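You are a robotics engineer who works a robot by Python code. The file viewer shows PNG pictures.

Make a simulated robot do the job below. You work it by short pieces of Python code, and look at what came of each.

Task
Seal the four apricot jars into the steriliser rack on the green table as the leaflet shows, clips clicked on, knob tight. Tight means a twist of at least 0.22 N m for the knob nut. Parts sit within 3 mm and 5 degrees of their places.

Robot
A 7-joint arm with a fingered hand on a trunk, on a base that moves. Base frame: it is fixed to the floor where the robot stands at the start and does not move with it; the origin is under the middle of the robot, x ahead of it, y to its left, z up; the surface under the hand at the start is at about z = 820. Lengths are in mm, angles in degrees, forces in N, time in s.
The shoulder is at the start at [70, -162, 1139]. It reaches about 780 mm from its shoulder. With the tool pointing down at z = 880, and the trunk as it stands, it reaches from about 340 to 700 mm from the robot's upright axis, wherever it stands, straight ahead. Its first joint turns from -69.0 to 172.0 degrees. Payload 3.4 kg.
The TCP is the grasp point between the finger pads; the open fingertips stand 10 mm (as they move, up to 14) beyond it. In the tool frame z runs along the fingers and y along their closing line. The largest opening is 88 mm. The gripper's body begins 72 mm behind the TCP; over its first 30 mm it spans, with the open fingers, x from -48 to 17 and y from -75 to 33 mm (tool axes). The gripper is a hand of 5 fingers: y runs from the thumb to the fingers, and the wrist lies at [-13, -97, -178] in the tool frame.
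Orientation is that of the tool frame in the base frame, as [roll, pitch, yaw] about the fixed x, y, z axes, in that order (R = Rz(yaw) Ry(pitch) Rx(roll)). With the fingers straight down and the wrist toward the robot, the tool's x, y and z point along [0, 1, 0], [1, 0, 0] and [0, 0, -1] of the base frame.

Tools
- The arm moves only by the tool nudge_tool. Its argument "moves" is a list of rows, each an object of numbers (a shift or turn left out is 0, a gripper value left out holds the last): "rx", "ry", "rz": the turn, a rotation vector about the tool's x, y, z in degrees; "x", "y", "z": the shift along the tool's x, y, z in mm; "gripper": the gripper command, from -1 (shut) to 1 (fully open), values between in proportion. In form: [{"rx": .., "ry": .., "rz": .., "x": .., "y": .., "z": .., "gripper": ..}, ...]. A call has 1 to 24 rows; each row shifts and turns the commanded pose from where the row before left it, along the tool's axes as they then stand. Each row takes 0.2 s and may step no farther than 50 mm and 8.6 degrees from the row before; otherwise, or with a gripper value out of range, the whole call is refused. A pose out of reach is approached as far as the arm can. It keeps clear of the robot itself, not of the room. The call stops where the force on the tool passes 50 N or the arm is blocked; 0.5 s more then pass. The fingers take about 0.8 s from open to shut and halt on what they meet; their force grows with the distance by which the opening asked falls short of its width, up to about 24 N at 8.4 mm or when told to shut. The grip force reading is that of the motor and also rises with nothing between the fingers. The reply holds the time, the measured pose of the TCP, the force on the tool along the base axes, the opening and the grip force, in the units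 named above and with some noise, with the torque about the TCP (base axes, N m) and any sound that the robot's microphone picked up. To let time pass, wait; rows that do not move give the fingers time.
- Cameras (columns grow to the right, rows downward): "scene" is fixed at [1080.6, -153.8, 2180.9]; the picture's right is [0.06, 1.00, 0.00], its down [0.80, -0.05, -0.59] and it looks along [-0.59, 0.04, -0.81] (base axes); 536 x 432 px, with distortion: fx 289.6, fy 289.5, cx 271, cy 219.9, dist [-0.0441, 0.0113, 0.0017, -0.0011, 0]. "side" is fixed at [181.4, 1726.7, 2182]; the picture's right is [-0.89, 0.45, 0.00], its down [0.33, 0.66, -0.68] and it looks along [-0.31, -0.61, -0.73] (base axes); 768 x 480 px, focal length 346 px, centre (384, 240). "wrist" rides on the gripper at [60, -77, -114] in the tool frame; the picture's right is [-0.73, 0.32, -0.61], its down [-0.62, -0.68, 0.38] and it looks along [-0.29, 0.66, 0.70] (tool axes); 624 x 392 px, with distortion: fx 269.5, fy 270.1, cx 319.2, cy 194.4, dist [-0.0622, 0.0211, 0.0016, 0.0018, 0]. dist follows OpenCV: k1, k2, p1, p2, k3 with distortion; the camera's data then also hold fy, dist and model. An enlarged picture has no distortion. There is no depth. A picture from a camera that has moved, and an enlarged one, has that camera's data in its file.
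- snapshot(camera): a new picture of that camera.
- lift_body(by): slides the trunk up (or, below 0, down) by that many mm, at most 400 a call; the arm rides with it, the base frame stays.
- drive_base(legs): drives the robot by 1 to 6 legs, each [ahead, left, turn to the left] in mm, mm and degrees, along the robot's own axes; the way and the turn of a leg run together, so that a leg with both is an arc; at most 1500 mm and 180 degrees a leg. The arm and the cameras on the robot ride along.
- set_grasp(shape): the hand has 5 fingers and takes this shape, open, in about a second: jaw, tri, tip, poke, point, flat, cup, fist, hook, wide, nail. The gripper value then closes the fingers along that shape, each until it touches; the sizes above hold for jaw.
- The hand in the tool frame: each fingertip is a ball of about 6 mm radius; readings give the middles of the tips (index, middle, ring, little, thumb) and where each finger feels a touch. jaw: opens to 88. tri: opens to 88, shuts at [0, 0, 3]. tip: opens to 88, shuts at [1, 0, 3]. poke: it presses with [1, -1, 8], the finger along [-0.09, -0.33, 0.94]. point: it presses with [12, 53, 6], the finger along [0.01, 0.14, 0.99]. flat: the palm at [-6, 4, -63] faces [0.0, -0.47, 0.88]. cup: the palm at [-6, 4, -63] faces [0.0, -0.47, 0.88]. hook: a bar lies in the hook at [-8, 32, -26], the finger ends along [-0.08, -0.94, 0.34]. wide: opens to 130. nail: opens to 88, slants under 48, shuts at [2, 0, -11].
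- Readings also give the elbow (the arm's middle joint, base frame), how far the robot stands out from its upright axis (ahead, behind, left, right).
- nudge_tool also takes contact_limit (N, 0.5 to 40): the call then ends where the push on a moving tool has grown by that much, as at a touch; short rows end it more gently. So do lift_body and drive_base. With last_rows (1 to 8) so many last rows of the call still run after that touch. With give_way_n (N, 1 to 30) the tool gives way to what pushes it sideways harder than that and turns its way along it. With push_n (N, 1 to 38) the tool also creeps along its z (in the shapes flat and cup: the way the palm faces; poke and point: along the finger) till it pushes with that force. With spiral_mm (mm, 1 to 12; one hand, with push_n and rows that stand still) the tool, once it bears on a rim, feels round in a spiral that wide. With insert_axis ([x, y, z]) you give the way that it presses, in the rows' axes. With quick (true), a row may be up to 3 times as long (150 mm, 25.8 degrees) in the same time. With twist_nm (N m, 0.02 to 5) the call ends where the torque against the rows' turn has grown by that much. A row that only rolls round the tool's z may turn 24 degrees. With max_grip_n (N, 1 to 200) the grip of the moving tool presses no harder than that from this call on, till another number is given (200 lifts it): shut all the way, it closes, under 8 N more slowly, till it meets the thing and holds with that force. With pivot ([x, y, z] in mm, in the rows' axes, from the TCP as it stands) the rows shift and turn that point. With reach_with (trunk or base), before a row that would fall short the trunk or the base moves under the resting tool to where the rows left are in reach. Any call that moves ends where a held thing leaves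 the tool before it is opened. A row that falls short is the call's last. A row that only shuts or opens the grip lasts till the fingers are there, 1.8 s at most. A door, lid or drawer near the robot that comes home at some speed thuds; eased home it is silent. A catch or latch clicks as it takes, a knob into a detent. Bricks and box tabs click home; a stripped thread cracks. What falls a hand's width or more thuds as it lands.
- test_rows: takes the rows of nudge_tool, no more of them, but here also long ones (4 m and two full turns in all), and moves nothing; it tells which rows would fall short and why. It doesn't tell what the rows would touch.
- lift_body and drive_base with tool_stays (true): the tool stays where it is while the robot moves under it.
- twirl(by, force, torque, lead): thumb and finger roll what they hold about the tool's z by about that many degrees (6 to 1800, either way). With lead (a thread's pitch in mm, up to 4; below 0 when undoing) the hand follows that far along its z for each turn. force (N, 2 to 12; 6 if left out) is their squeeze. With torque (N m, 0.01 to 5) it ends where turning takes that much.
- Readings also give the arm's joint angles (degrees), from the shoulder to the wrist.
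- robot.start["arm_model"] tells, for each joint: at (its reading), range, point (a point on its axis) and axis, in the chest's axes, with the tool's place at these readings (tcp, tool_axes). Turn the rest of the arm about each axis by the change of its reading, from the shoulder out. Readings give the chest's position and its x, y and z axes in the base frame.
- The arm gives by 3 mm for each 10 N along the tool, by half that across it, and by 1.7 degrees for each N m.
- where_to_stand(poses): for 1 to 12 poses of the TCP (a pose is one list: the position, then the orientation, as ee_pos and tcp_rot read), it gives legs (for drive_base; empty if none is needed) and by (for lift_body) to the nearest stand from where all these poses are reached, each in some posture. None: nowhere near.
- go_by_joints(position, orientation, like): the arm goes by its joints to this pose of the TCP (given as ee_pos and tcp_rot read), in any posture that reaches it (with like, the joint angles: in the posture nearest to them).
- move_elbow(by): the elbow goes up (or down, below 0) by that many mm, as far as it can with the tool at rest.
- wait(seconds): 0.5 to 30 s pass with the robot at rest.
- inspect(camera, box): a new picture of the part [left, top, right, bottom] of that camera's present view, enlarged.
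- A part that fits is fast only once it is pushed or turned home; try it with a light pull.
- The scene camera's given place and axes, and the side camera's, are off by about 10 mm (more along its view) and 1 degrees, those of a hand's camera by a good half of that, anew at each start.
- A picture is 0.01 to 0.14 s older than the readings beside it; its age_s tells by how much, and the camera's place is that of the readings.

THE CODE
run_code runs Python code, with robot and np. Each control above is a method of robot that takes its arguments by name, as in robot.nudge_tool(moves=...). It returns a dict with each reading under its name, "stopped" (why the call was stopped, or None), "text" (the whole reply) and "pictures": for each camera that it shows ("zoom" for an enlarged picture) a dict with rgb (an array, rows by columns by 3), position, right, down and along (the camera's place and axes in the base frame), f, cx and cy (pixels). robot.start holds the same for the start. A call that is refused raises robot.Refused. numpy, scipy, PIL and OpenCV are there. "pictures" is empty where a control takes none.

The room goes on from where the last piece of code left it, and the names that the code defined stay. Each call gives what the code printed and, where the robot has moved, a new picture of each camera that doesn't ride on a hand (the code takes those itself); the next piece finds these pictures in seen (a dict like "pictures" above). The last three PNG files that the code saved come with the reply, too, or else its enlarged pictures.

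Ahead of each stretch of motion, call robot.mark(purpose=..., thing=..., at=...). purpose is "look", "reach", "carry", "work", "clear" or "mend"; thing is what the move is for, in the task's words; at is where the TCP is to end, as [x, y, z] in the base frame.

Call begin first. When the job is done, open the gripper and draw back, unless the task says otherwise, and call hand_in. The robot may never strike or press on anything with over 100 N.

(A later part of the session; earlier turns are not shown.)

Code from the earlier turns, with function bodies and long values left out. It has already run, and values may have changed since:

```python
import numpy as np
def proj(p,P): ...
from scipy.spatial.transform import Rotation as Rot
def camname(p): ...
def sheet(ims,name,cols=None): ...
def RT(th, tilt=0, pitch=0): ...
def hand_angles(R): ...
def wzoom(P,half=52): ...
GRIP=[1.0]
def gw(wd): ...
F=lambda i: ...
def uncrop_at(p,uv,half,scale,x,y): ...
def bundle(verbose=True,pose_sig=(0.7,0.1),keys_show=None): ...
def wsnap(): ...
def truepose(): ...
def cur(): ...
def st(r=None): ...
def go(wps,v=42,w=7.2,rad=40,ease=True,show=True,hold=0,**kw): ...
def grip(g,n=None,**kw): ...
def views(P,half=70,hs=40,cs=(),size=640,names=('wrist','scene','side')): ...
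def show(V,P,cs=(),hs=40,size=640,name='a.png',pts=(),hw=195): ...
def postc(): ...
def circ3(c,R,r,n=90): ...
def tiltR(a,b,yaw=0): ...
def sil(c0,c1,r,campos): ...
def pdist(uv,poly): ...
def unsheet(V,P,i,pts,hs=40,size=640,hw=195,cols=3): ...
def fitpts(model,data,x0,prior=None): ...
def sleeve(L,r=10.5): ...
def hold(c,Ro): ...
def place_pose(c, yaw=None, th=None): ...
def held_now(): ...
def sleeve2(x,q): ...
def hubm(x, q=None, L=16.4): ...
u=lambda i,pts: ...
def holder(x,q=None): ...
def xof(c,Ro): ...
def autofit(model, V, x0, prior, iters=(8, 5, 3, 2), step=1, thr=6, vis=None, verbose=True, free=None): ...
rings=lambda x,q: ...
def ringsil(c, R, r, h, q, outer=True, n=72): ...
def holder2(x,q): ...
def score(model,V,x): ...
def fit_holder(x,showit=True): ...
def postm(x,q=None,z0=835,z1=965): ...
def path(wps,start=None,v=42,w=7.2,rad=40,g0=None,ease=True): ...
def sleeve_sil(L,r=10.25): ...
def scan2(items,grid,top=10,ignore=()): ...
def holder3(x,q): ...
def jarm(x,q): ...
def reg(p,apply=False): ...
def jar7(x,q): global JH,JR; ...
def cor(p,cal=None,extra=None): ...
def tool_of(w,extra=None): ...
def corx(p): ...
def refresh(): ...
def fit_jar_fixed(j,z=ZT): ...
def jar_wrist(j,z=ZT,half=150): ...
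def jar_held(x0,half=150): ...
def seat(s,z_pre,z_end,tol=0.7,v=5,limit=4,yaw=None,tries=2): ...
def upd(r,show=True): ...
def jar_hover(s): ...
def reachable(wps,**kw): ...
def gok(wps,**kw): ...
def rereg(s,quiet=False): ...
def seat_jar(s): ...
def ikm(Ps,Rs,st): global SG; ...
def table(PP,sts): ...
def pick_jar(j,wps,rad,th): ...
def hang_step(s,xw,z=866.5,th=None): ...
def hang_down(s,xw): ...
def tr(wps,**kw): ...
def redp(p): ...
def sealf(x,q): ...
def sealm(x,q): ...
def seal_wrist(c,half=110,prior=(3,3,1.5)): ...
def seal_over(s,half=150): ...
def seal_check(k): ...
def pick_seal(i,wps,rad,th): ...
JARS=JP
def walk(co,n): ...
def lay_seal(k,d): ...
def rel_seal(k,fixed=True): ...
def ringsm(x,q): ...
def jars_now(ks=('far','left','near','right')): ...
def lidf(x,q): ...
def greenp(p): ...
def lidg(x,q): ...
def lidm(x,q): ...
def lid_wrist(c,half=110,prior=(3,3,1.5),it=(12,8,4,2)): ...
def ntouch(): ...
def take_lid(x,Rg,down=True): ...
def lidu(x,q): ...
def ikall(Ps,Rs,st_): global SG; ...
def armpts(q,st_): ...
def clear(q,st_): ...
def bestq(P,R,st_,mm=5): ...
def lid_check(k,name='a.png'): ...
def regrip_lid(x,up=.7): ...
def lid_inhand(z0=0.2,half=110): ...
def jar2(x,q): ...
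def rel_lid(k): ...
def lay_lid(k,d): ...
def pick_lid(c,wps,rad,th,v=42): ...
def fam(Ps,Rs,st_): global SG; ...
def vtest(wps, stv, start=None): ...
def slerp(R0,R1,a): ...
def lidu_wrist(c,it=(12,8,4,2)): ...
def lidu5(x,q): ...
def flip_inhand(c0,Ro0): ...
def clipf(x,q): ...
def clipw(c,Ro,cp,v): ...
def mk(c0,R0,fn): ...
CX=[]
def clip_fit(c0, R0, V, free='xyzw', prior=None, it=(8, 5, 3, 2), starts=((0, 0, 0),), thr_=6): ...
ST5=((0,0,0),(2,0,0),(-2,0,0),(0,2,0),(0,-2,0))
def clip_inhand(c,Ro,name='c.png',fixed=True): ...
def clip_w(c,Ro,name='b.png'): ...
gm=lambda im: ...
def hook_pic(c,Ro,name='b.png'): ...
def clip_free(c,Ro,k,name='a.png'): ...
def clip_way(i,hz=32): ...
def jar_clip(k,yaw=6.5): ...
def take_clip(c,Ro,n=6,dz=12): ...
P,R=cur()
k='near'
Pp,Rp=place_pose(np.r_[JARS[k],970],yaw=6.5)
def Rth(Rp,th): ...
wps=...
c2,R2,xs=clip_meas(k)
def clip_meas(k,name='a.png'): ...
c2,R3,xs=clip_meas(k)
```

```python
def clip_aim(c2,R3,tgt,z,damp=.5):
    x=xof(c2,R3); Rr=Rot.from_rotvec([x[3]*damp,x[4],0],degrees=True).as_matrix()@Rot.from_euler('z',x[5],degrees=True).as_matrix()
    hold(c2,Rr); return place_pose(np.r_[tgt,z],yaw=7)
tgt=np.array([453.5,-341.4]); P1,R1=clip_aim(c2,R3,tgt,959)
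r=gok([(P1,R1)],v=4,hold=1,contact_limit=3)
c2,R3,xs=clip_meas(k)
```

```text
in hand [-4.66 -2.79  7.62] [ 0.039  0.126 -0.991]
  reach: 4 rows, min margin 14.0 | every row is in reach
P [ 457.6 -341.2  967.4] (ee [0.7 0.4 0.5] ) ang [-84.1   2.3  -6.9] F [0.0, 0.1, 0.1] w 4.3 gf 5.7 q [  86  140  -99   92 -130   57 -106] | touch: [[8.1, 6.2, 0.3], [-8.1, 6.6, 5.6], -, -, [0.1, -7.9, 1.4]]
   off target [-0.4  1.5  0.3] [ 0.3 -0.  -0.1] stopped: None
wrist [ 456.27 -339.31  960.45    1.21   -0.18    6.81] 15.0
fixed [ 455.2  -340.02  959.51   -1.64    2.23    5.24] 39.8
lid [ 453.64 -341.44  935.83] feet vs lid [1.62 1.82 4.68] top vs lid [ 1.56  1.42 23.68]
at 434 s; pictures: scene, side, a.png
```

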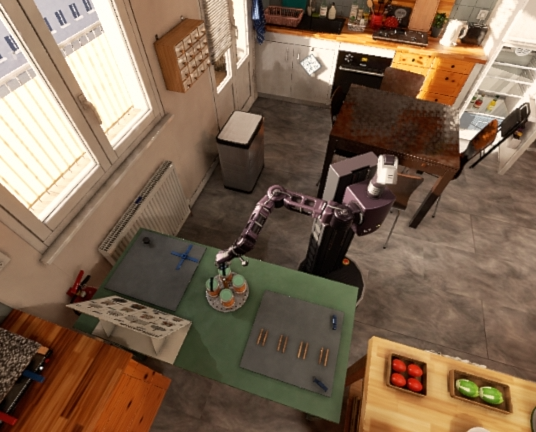

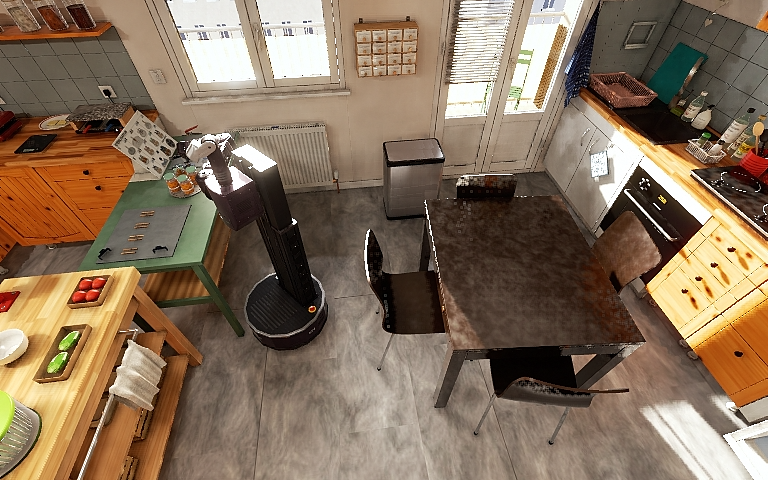

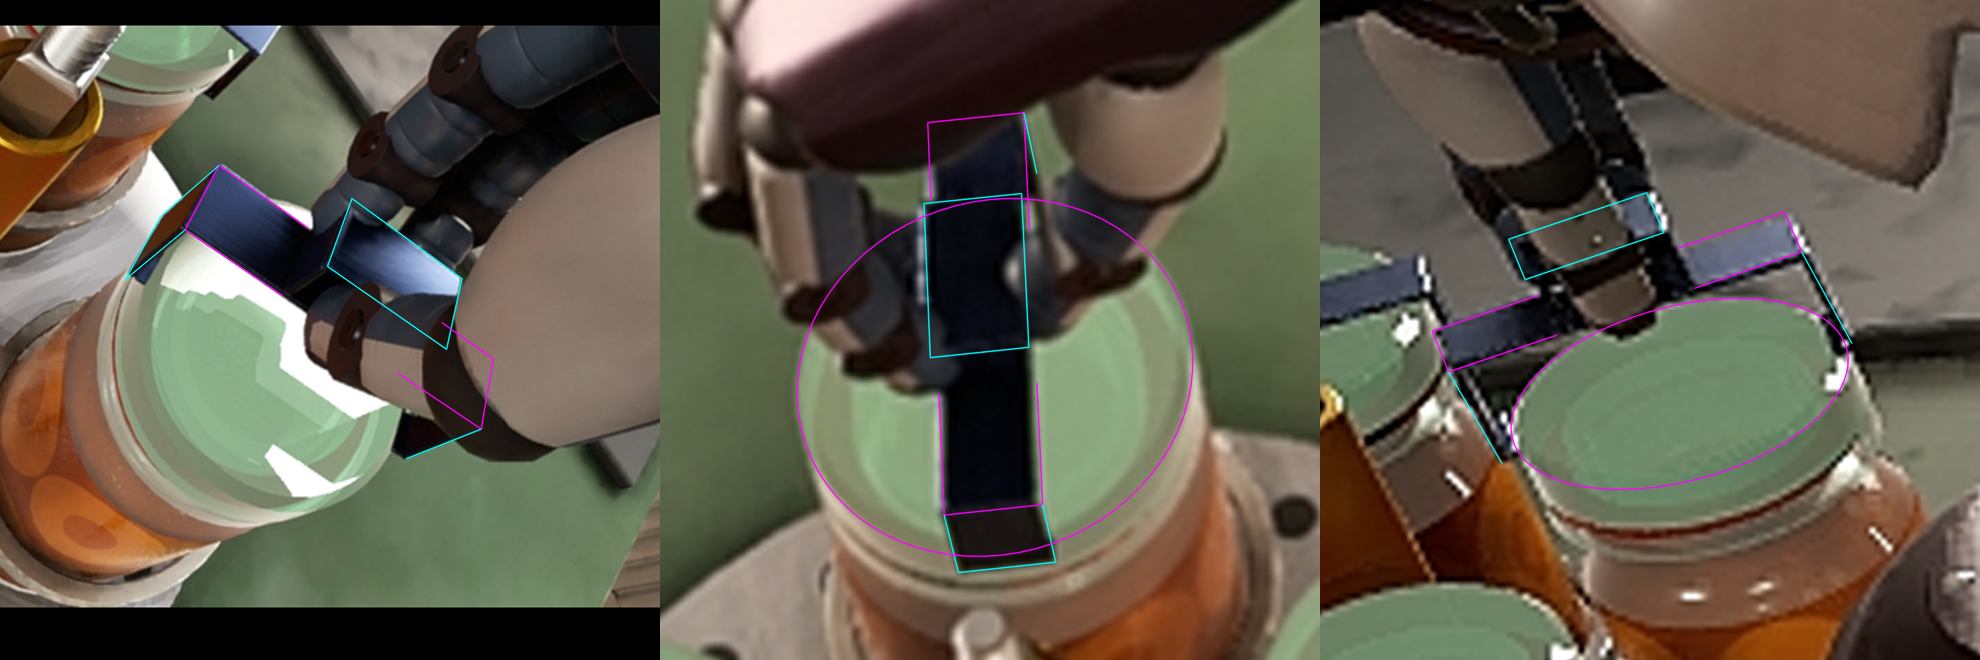

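```python
P,R=cur(); P1=P+[-.6,-1.4,-2.5]; P2=P1+[0,0,-22]
r=go([(P1,R),(P1+[0,0,-12],R),(P2,R)],v=2.5,rad=1,hold=1,contact_limit=7)
c2,R3,xs=clip_meas(k)
```

```text
P [ 457.3 -342.9  947.9] (ee [0.4 0.1 0.1] ) ang [-84.    2.3  -6.9] F [-0.2, 0.6, 2.2] w 5.3 gf 6.2 q [  88  140 -102   91 -132   56 -105] | touch: [[8.7, 7.5, 0.4], [-7.4, 6.4, 6.0], -, -, [-0.3, -7.0, 2.6]] | stopped in row 12: the force on the tool changed by as much as was asked; the commanded pose now lies on the row's line, as far along as the tool got
   off target [ 0.3 -0.3  5. ] [0.1 0.  0.1] stopped: stopped in row 12: the force on the tool changed by as much as was asked; the commanded pose now lies on the row's line, as far along as the tool got
wrist [ 456.28 -341.09  941.39    1.25   -1.22    6.85] 15.3
fixed [ 454.6  -342.    940.11   -3.96   -1.36    6.18] 40.7
lid [ 454.08 -341.75  935.73] feet vs lid [  0.93   0.17 -14.61] top vs lid [ 0.53 -0.24  4.39]
at 436 s; pictures: scene, side, a.png
```

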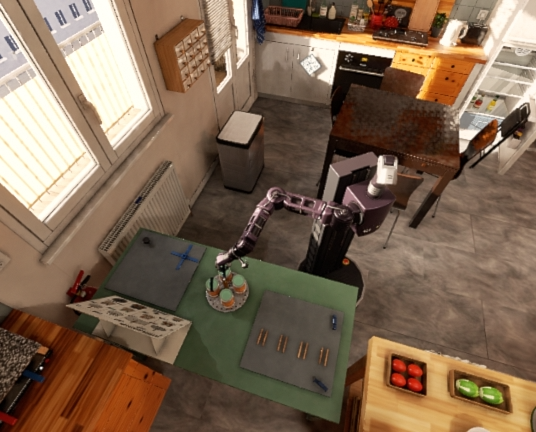

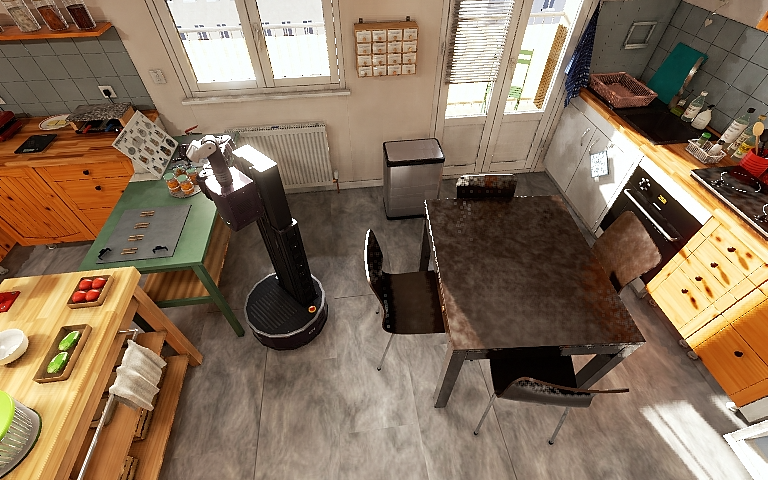

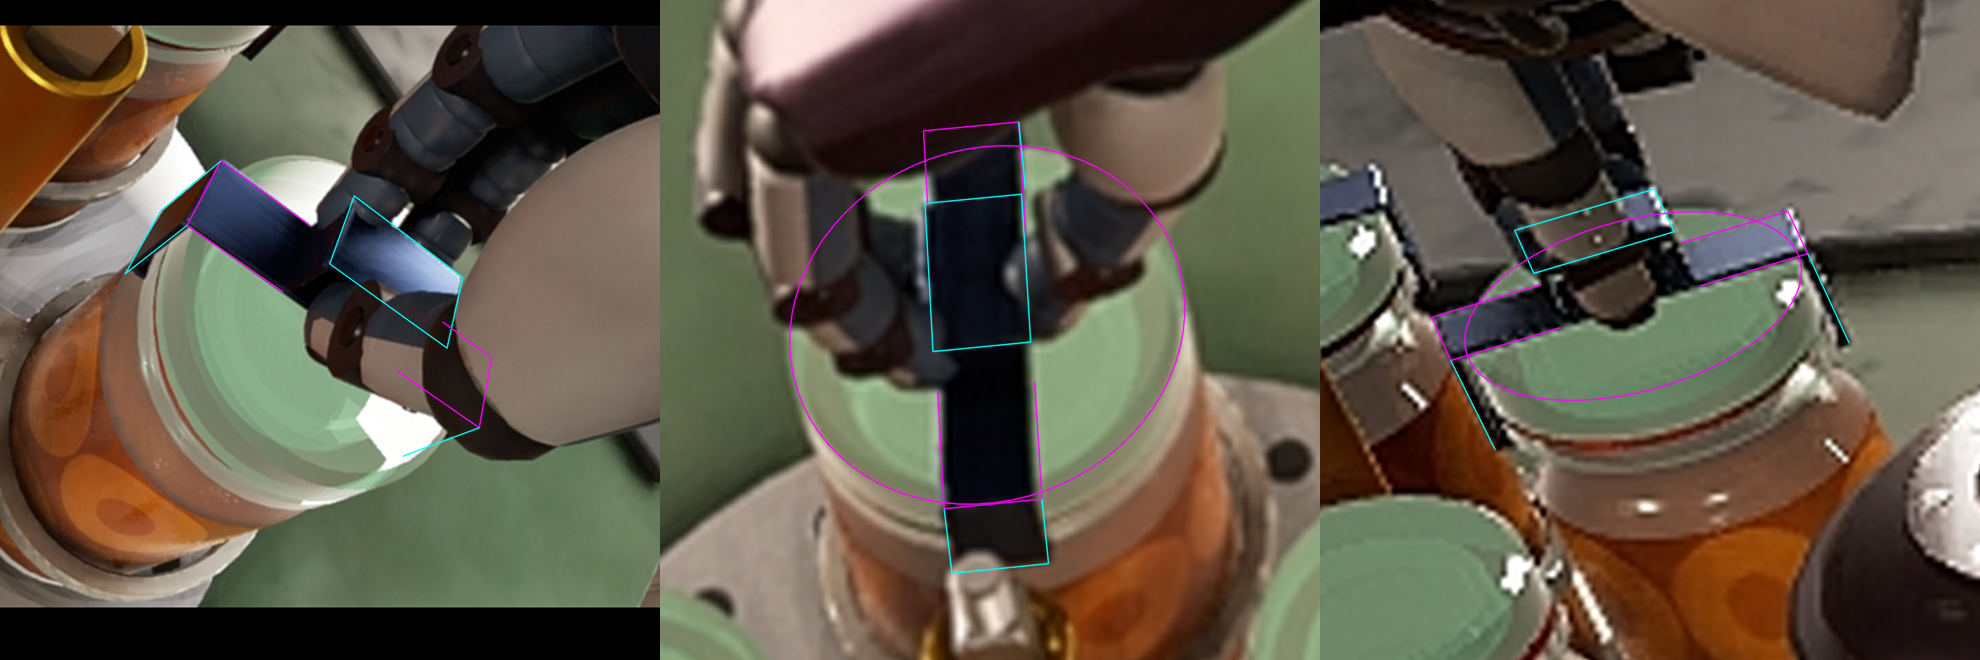

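```python
robot.mark(purpose='work',thing='clip',at=[457,-343,946])
P,R=cur()
r=go([(P+[0,0,-5.5],R)],v=1.2,hold=2,contact_limit=11)
c2,R3,xs=clip_meas(k)
```

```text
P [ 456.  -341.7  946.4] (ee [ 0.6 -0.8 -0. ] ) ang [-84.1   2.4  -6.9] F [-1.8, 2.4, 12.8] w 6.3 gf 6.1 q [  88  140 -102   91 -132   55 -105] | mean force: [-1.36, 1.32, 12.77] | touch: [[7.3, 7.7, -0.6], [-7.0, 7.4, 7.1], -, -, [1.9, -8.9, 5.1]] | heard: snap
   off target [-1.3  1.2  4. ] [-0.  -0.1 -0.1] stopped: None
wrist [ 455.14 -340.45  939.94    0.8    -0.7     6.74] 14.9
fixed [ 454.58 -341.99  939.65   -3.76    1.44    6.  ] 40.5
lid [ 454.11 -342.21  935.72] feet vs lid [  0.7    0.49 -15.07] top vs lid [0.47 0.22 3.93]
at 438 s; pictures: scene, side, a.png
```

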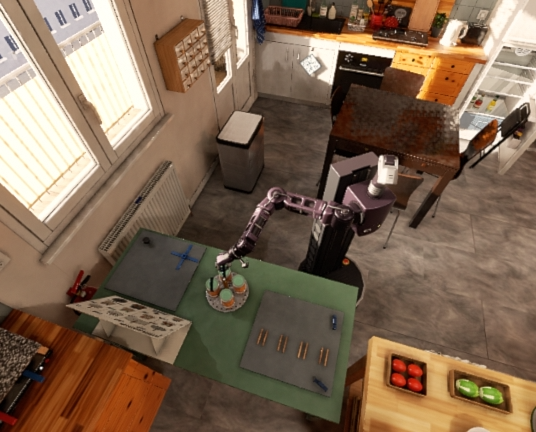

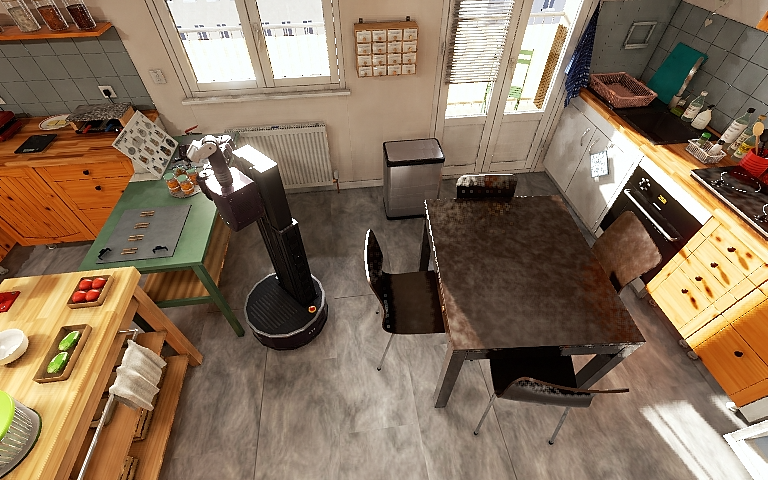

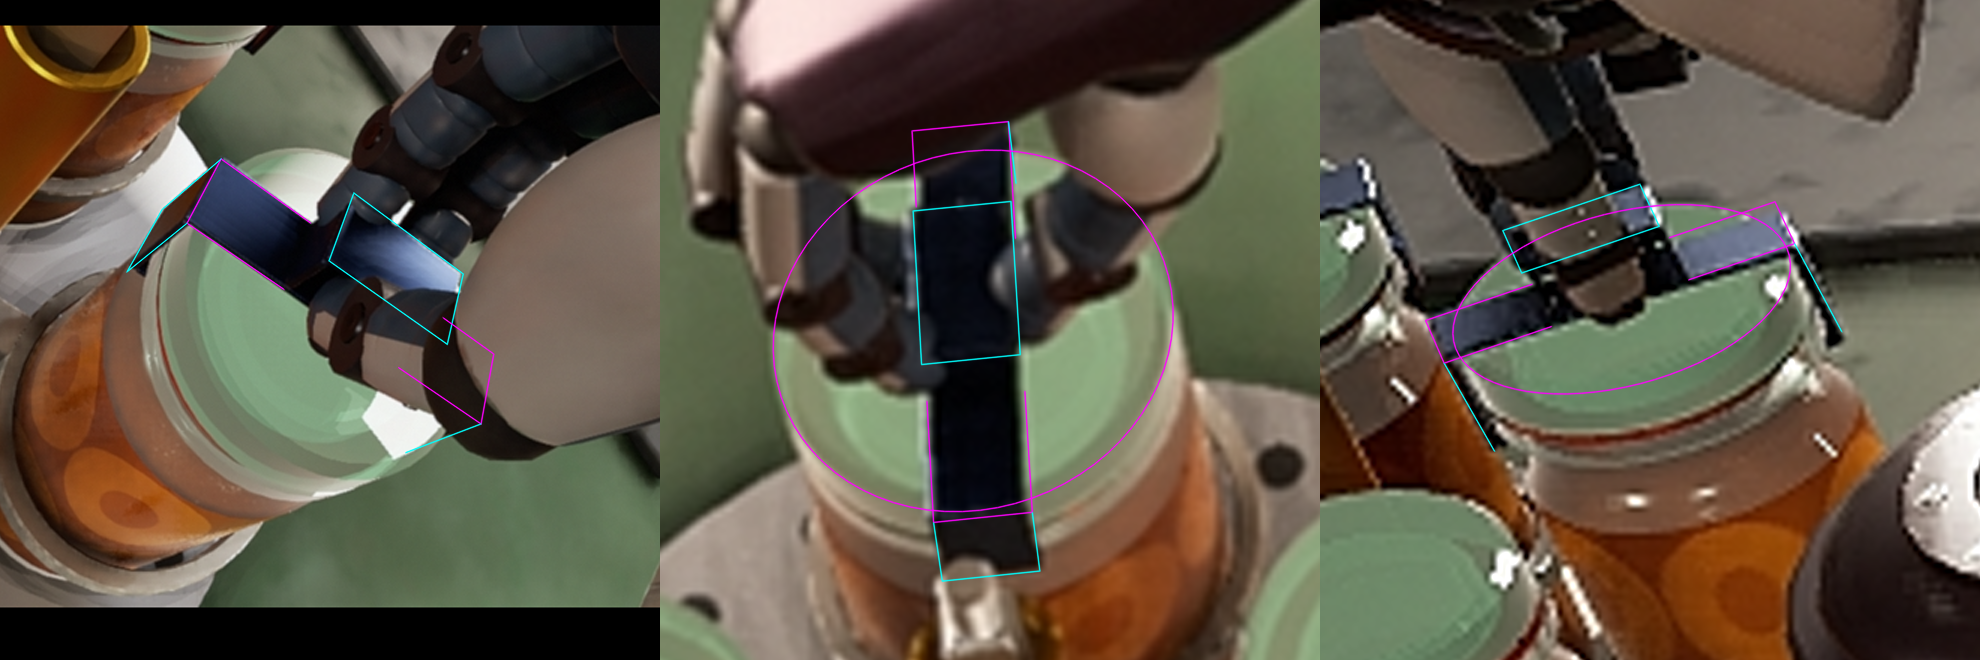

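```python
P,R=cur()
r=go([(P+[0,0,5.0],R)],v=1.5,hold=3)
```

```text
P [ 456.5 -342.6  946.7] (ee [ 1.3 -0.2 -0.1] ) ang [-84.    2.4  -6.7] F [1.1, 0.8, 2.2] w 6.2 gf 5.5 q [  88  140 -102   91 -131   55 -105] | mean force: [0.44, 0.68, 2.23] | touch: [[7.9, 8.4, 0.3], [-7.4, 6.7, 6.0], -, -, [1.0, -8.2, 2.9]]
   off target [ 0.5 -0.9 -4.7] [0.2 0.  0.1] stopped: None
at 440 s; pictures: scene, side
```

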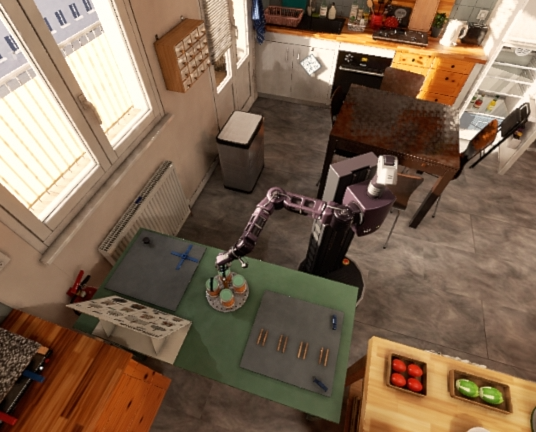

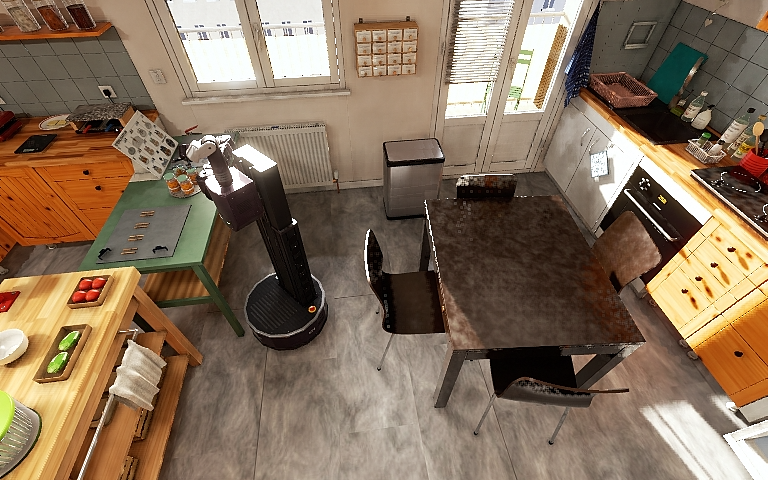

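```python
P,R=cur()
r=go([(P+[0,0,2.6],R)],v=1.2,hold=3)
```

```text
P [ 456.9 -344.4  947.6] (ee [ 1.1 -0.8  0.9] ) ang [-84.1   2.4  -6.8] F [0.8, -0.6, -3.0] w 5.1 gf 6.1 q [  88  140 -102   91 -131   55 -105] | mean force: [0.46, 0.06, -2.86] | touch: [[6.8, 7.5, 0.0], [-6.3, 6.7, 3.8], -, -, [0.2, -7.9, 2.1]]
   off target [ 0.4 -1.8 -1.8] [-0.1  0.  -0.1] stopped: None
at 442 s; pictures: scene, side
```

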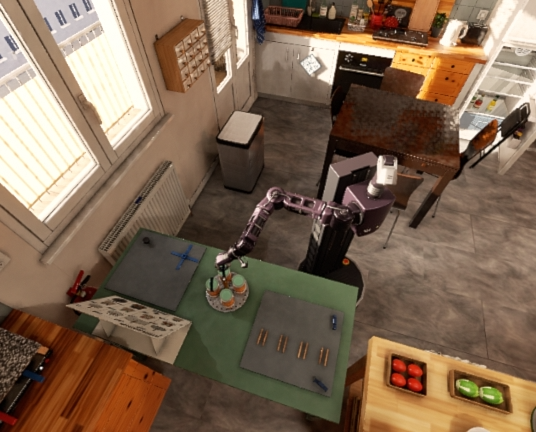

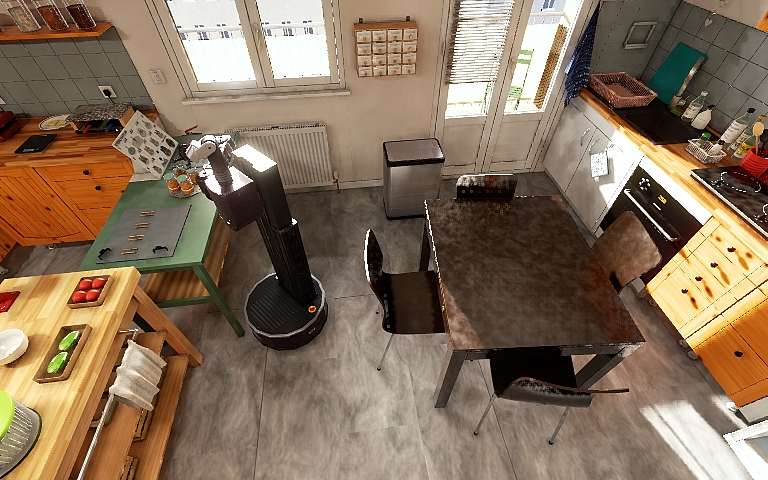

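```python
robot.mark(purpose='clear',thing='clip',at=[457,-343,975])
P,R=cur()
r=upd(robot.nudge_tool(moves=[{'gripper':gw(24)}])); GRIP[0]=gw(24)
wv=robot.snapshot(camera='wrist')['pictures']['wrist']; cr_=np.r_[521.9,-394.6,939.3]; print(proj(cor(wv),cr_))
w=wzoom(cr_,90); c_,R_,sc,cv=clip_fit(cr_+[1,1,0],Rot.from_euler('z',3,degrees=True).as_matrix(),[w],starts=ST5); print('right clip by wrist',xof(c_,R_).round(1),sc); im1=show([w],c_,cv,size=620,hw=150,name=None)
P,R=cur(); Hh,Rh=clip_way(3,30)
wps=[(P+[0,0,30],R),(np.array([466,-277,982]),RT(-76,0,-3)),(np.array([590,-247,982]),RT(-65)),(np.array([750,-150,950]),RT(-54),gw(32)),(Hh+[-20,-25,25],Rh),(Hh,Rh)]
robot.mark(purpose='reach',thing='clip',at=[float(x) for x in (CX[3][:3]+[0,0,9]).round(0)])
r=gok(wps,rad=[10,30,40,40,20],hold=1)
c0=CX[3][:3]; R0_=Rot.from_euler('z',CX[3][3],degrees=True).as_matrix(); w=wzoom(c0,110); c,Ro,sc,cv=clip_fit(c0,R0_,[w],starts=ST5); print(xof(c,Ro).round(2),sc)
sheet(im1+jar_clip('near')+show([w],c,cv,size=620,hw=150,name=None)+jar_clip('right',3),'a.png',3); jars_now(('near',))
```

```text
P [ 456.7 -344.6  948.6] (ee [ 1.7  0.1 -0.1] ) ang [-84.2   2.3  -6.8] F [-0.4, 0.3, 1.0] w 25.1 gf 0.0 q [  88  140 -102   91 -131   56 -105] | mean force: [-0.1, 0.03, -0.62] | touch: [-, -, -, -, [3.4, -21.0, 9.9]]
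[260.47515275 144.17675917]
right clip by wrist [ 523.6 -395.2  939.1    0.     0.     2.9] 21.054182
  reach: 21 rows, min margin 8.0 | every row is in reach
P [947.5  66.9 878.7] (ee [1.4 0.2 0.5] ) ang [-40.6  -0.4  -0.2] F [1.1, 0.3, 0.6] w 32.2 gf 0.1 q [  75   51  -89   48 -127   61 -107] | 
   off target [ 0.6 -3.  -1.2] [-0.5  0.1 -0.1] stopped: None
[947.63  71.1  850.93   0.     0.    49.28] 15.289124
near clip [ 453.63 -343.22  938.53    0.      0.      5.41] 42.3 vs slot [ 0.4 -2.1]
   lid vs slot [ 0.9 -2.4] z 936.0
right clip [ 521.93 -394.57  939.35    0.      0.      2.45] 43.1 vs slot [0.2 1.5]
   lid vs slot [-0.1  1.2] z 936.0
near [(np.float32(26.9), [0.5, -2.6]), (np.float32(26.6), [-2.2, 0.1]), (np.float32(26.2), [-0.7, -1.0]), (np.float32(25.7), [2.0, 0.8]), (np.float32(25.2), [-0.5, 1.1])]
at 448 s; pictures: scene, side, a.png
```

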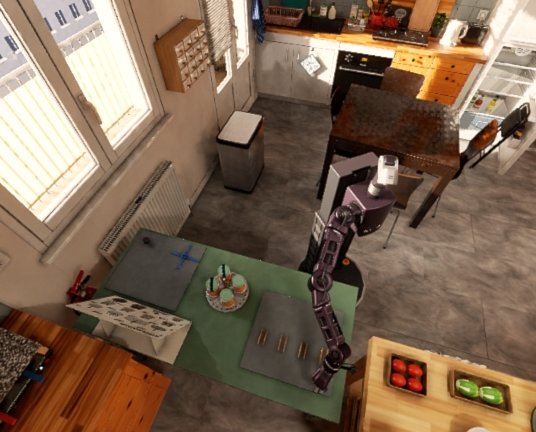

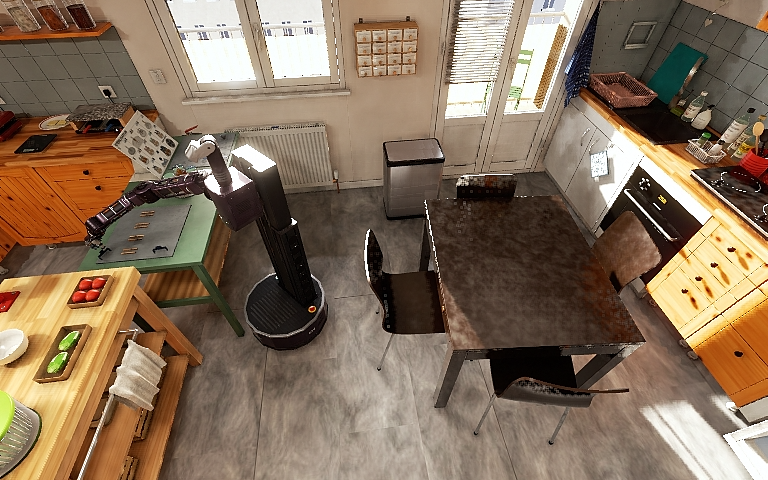

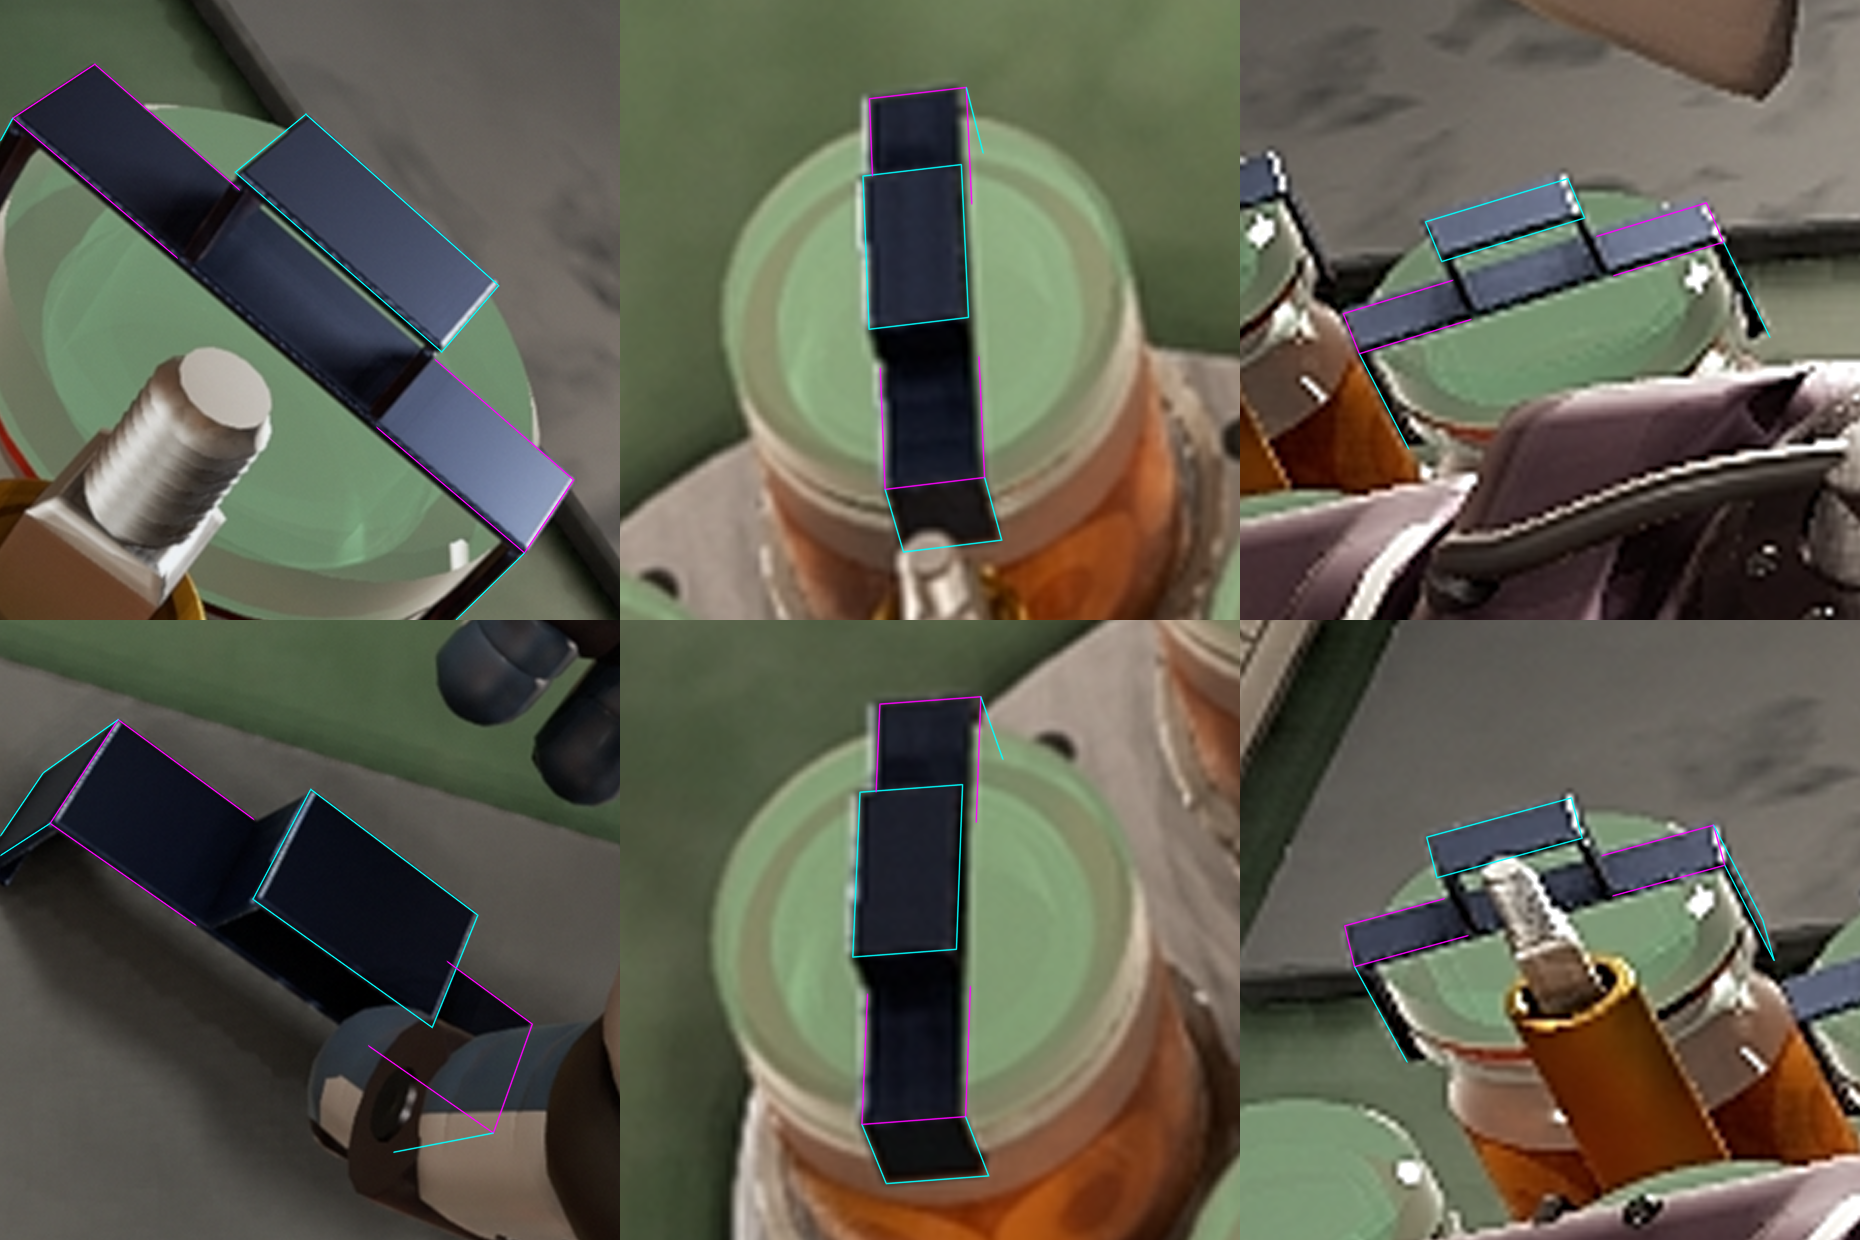

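```python
JARS['near']=np.array([453.9,-343.4]); JARS['right']=np.array([521.8,-395.0])
c,Ro=take_clip(c,Ro,n=6,dz=9)
```

```text
in tool [-1.7 -1.7  5.7] yaw 48.3 th [-40.7   0.1   0.1] z 853.9
in tool [-1.3  0.8 11. ]
P [947.   72.6 862. ] (ee [ 1.4 -0.8  0.1] ) ang [-40.7   0.2  -0.1] F [0.6, 0.0, 0.0] w 9.6 gf 5.8 q [  74   50  -89   46 -127   59 -106] | mean force: [-0.19, -0.37, -0.09] | touch: [[9.2, 4.1, 3.4], [-8.8, 5.2, 0.3], -, -, [1.1, -10.1, 0.3]]
   tips [[7.4, 8.9, 2.7], [-7.2, 8.1, 3.1], [-0.2, -14.3, 2.2]]
in hand [-2.13 -1.41 12.07] [-0.028 -0.122 -0.992]
clip [944.57  71.89 849.96  -3.32  -6.57  53.67] score 13.9 tips [[8.9, -12.1, 7.8], [-5.6, -10.1, 7.9], [3.1, 11.4, 11.3]]
at 452 s; pictures: scene, side, c.png
```

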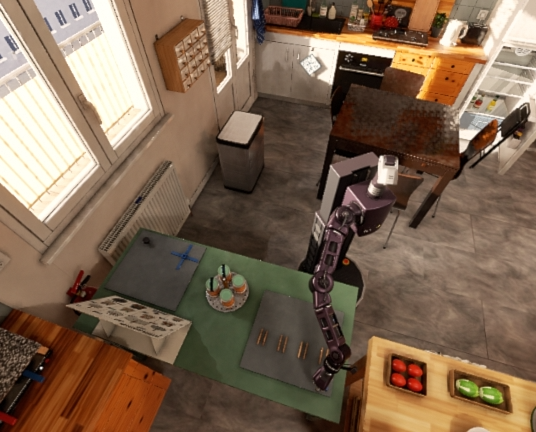

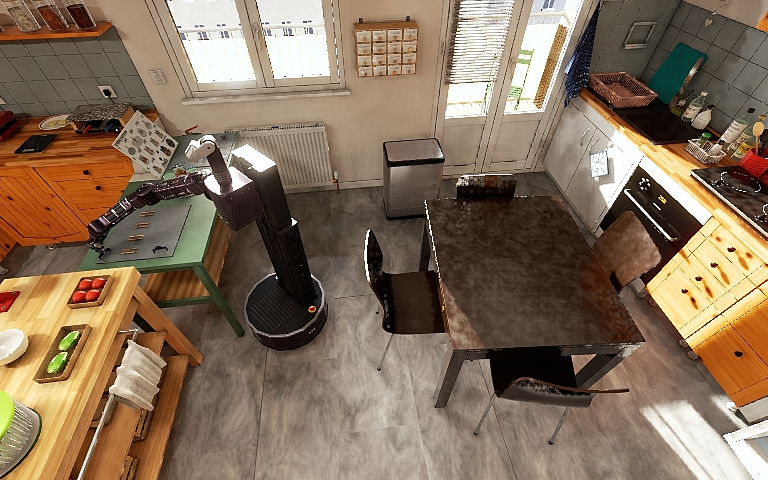

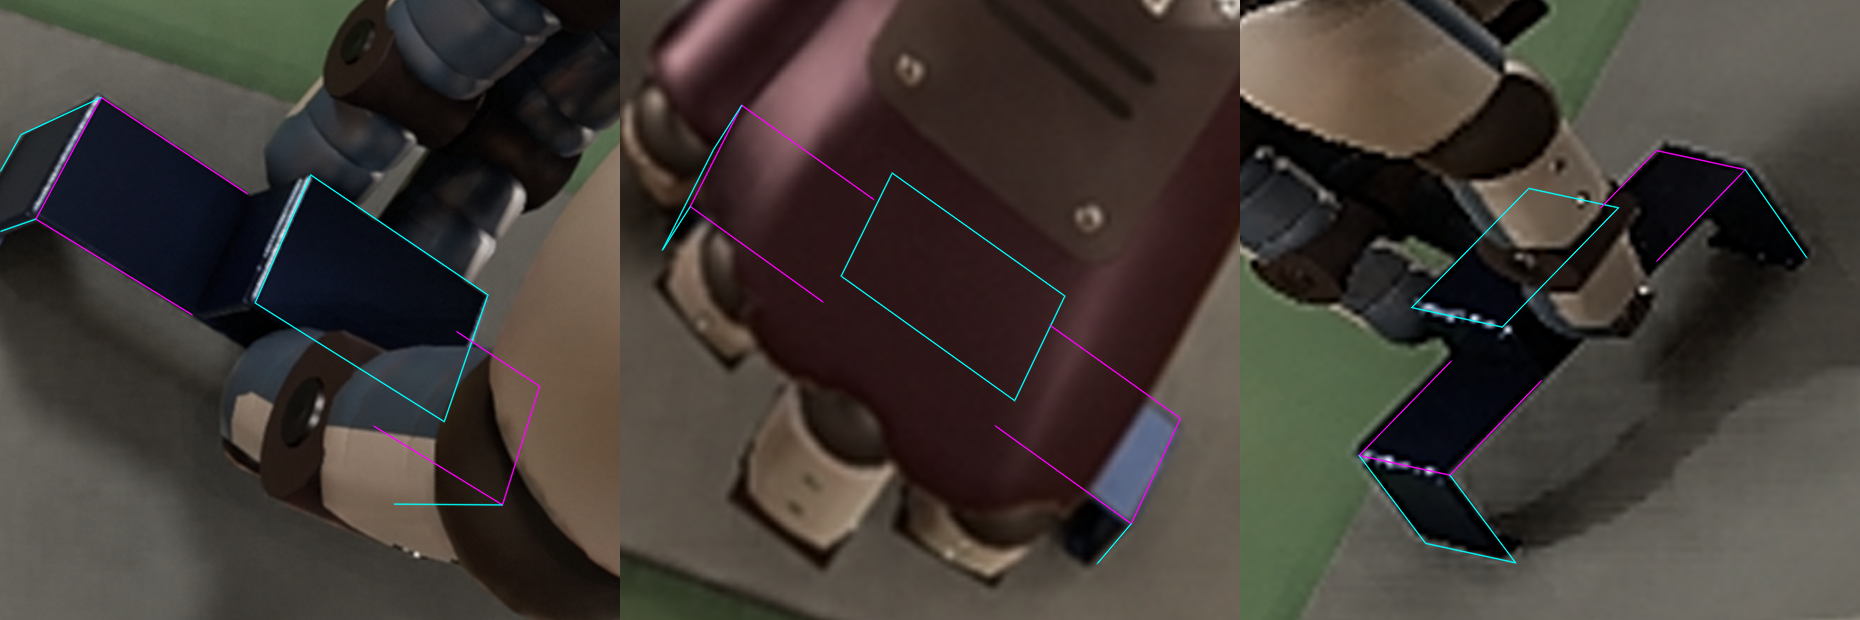

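```python
P,R=cur()
r=go([(P+[0,-.8,-3.2],R)],v=1.5,hold=2,contact_limit=7)
c,Ro=clip_inhand(c,Rot.from_euler('z',51,degrees=True).as_matrix())
```

```text
P [946.9  71.2 859.2] (ee [1.2 0.1 0.3] ) ang [-40.7   0.2  -0. ] F [-0.1, 0.2, -0.4] w 8.9 gf 4.9 q [  73   49  -89   46 -127   58 -106] | mean force: [-0.13, 0.07, -0.11] | touch: [[8.4, 4.6, -1.4], [-8.2, 3.9, 4.3], -, -, [0.5, -8.6, 0.1]]
   off target [-0.1 -0.6  0.3] [ 0.1  0.  -0. ] stopped: None
in hand [-2.81 -3.88  7.85] [ 0.009  0.07  -0.998]
clip [942.12  71.61 851.29   2.4    3.16  50.05] score 12.5 tips [[9.9, -10.6, 6.3], [-5.6, -8.9, 5.0], [2.8, 8.3, 5.4]]
at 453 s; pictures: scene, side, c.png
```

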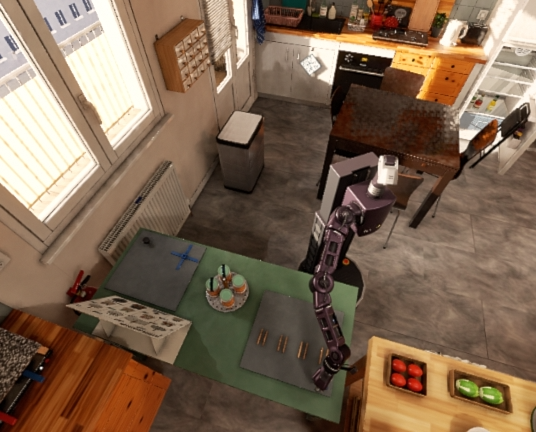

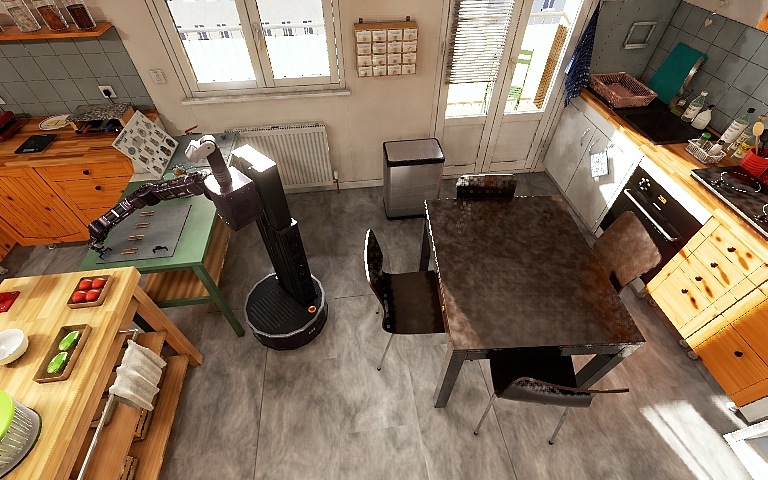

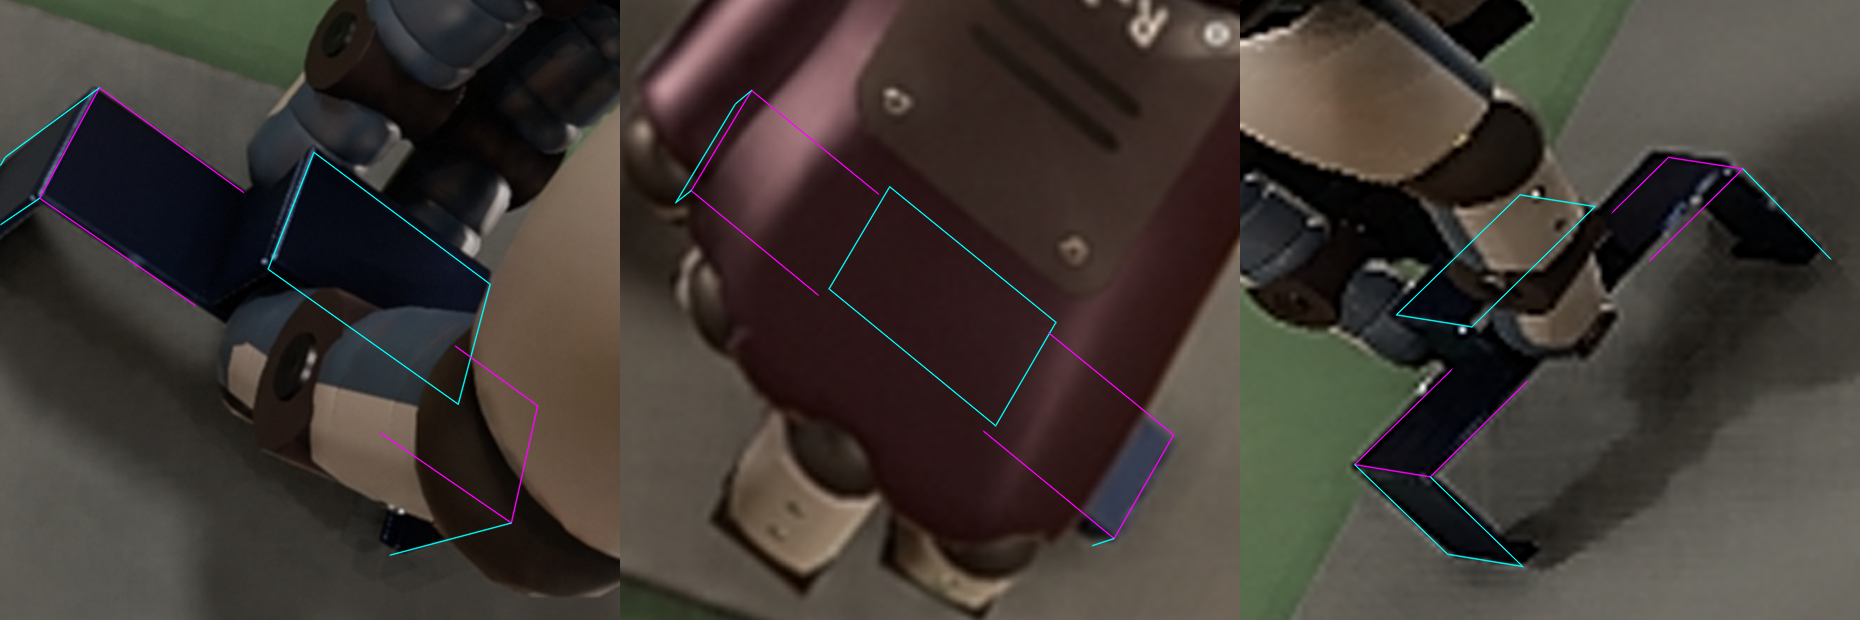

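```python
P,R=cur(); k='far'
Pp,Rp=place_pose(np.r_[JARS[k],964],yaw=7); Pp=Pp+[1.5,0,0]; print(Pp,hand_angles(Rp))
robot.mark(purpose='carry',thing='clip',at=[float(x) for x in (Pp-[0,0,25]).round(0)])
wps=[(P+[0,0,30],R),(np.array([760,-150,950]),Rth(Rp,-58)),(Pp+[30,22,18],Rth(Rp,-80)),(Pp+[0,0,6],Rp),(Pp,Rp)]
r=gok(wps,v=34,rad=[20,40,25,5],hold=1)
c2,R3,xs=clip_meas(k)
```

```text
[ 581.27910489 -329.41908012  972.12333951] [-83.8   0.5  -4. ]
  reach: 21 rows, min margin 9.0 | every row is in reach
P [ 581.8 -327.9  971.8] (ee [0.7 0.5 0.5] ) ang [-84.    0.5  -3.7] F [-0.1, 0.7, -0.1] w 8.6 gf 4.0 q [  80  120  -93   80 -124   65 -102] | touch: [[8.1, 3.6, -1.8], [-6.0, 5.3, 4.3], -, -, [0.7, -9.3, 1.0]]
   off target [ 0.5  1.6 -0.3] [ 0.3  0.  -0.3] stopped: None
wrist [ 579.46 -324.44  965.2     4.38    0.3    11.15] 15.9
fixed [ 576.7  -325.02  965.27    1.78    1.01    9.35] 37.4
lid [ 576.97 -326.99  935.92] feet vs lid [-0.37  3.43 10.4 ] top vs lid [-0.27  1.97 29.35]
at 459 s; pictures: scene, side, a.png
```

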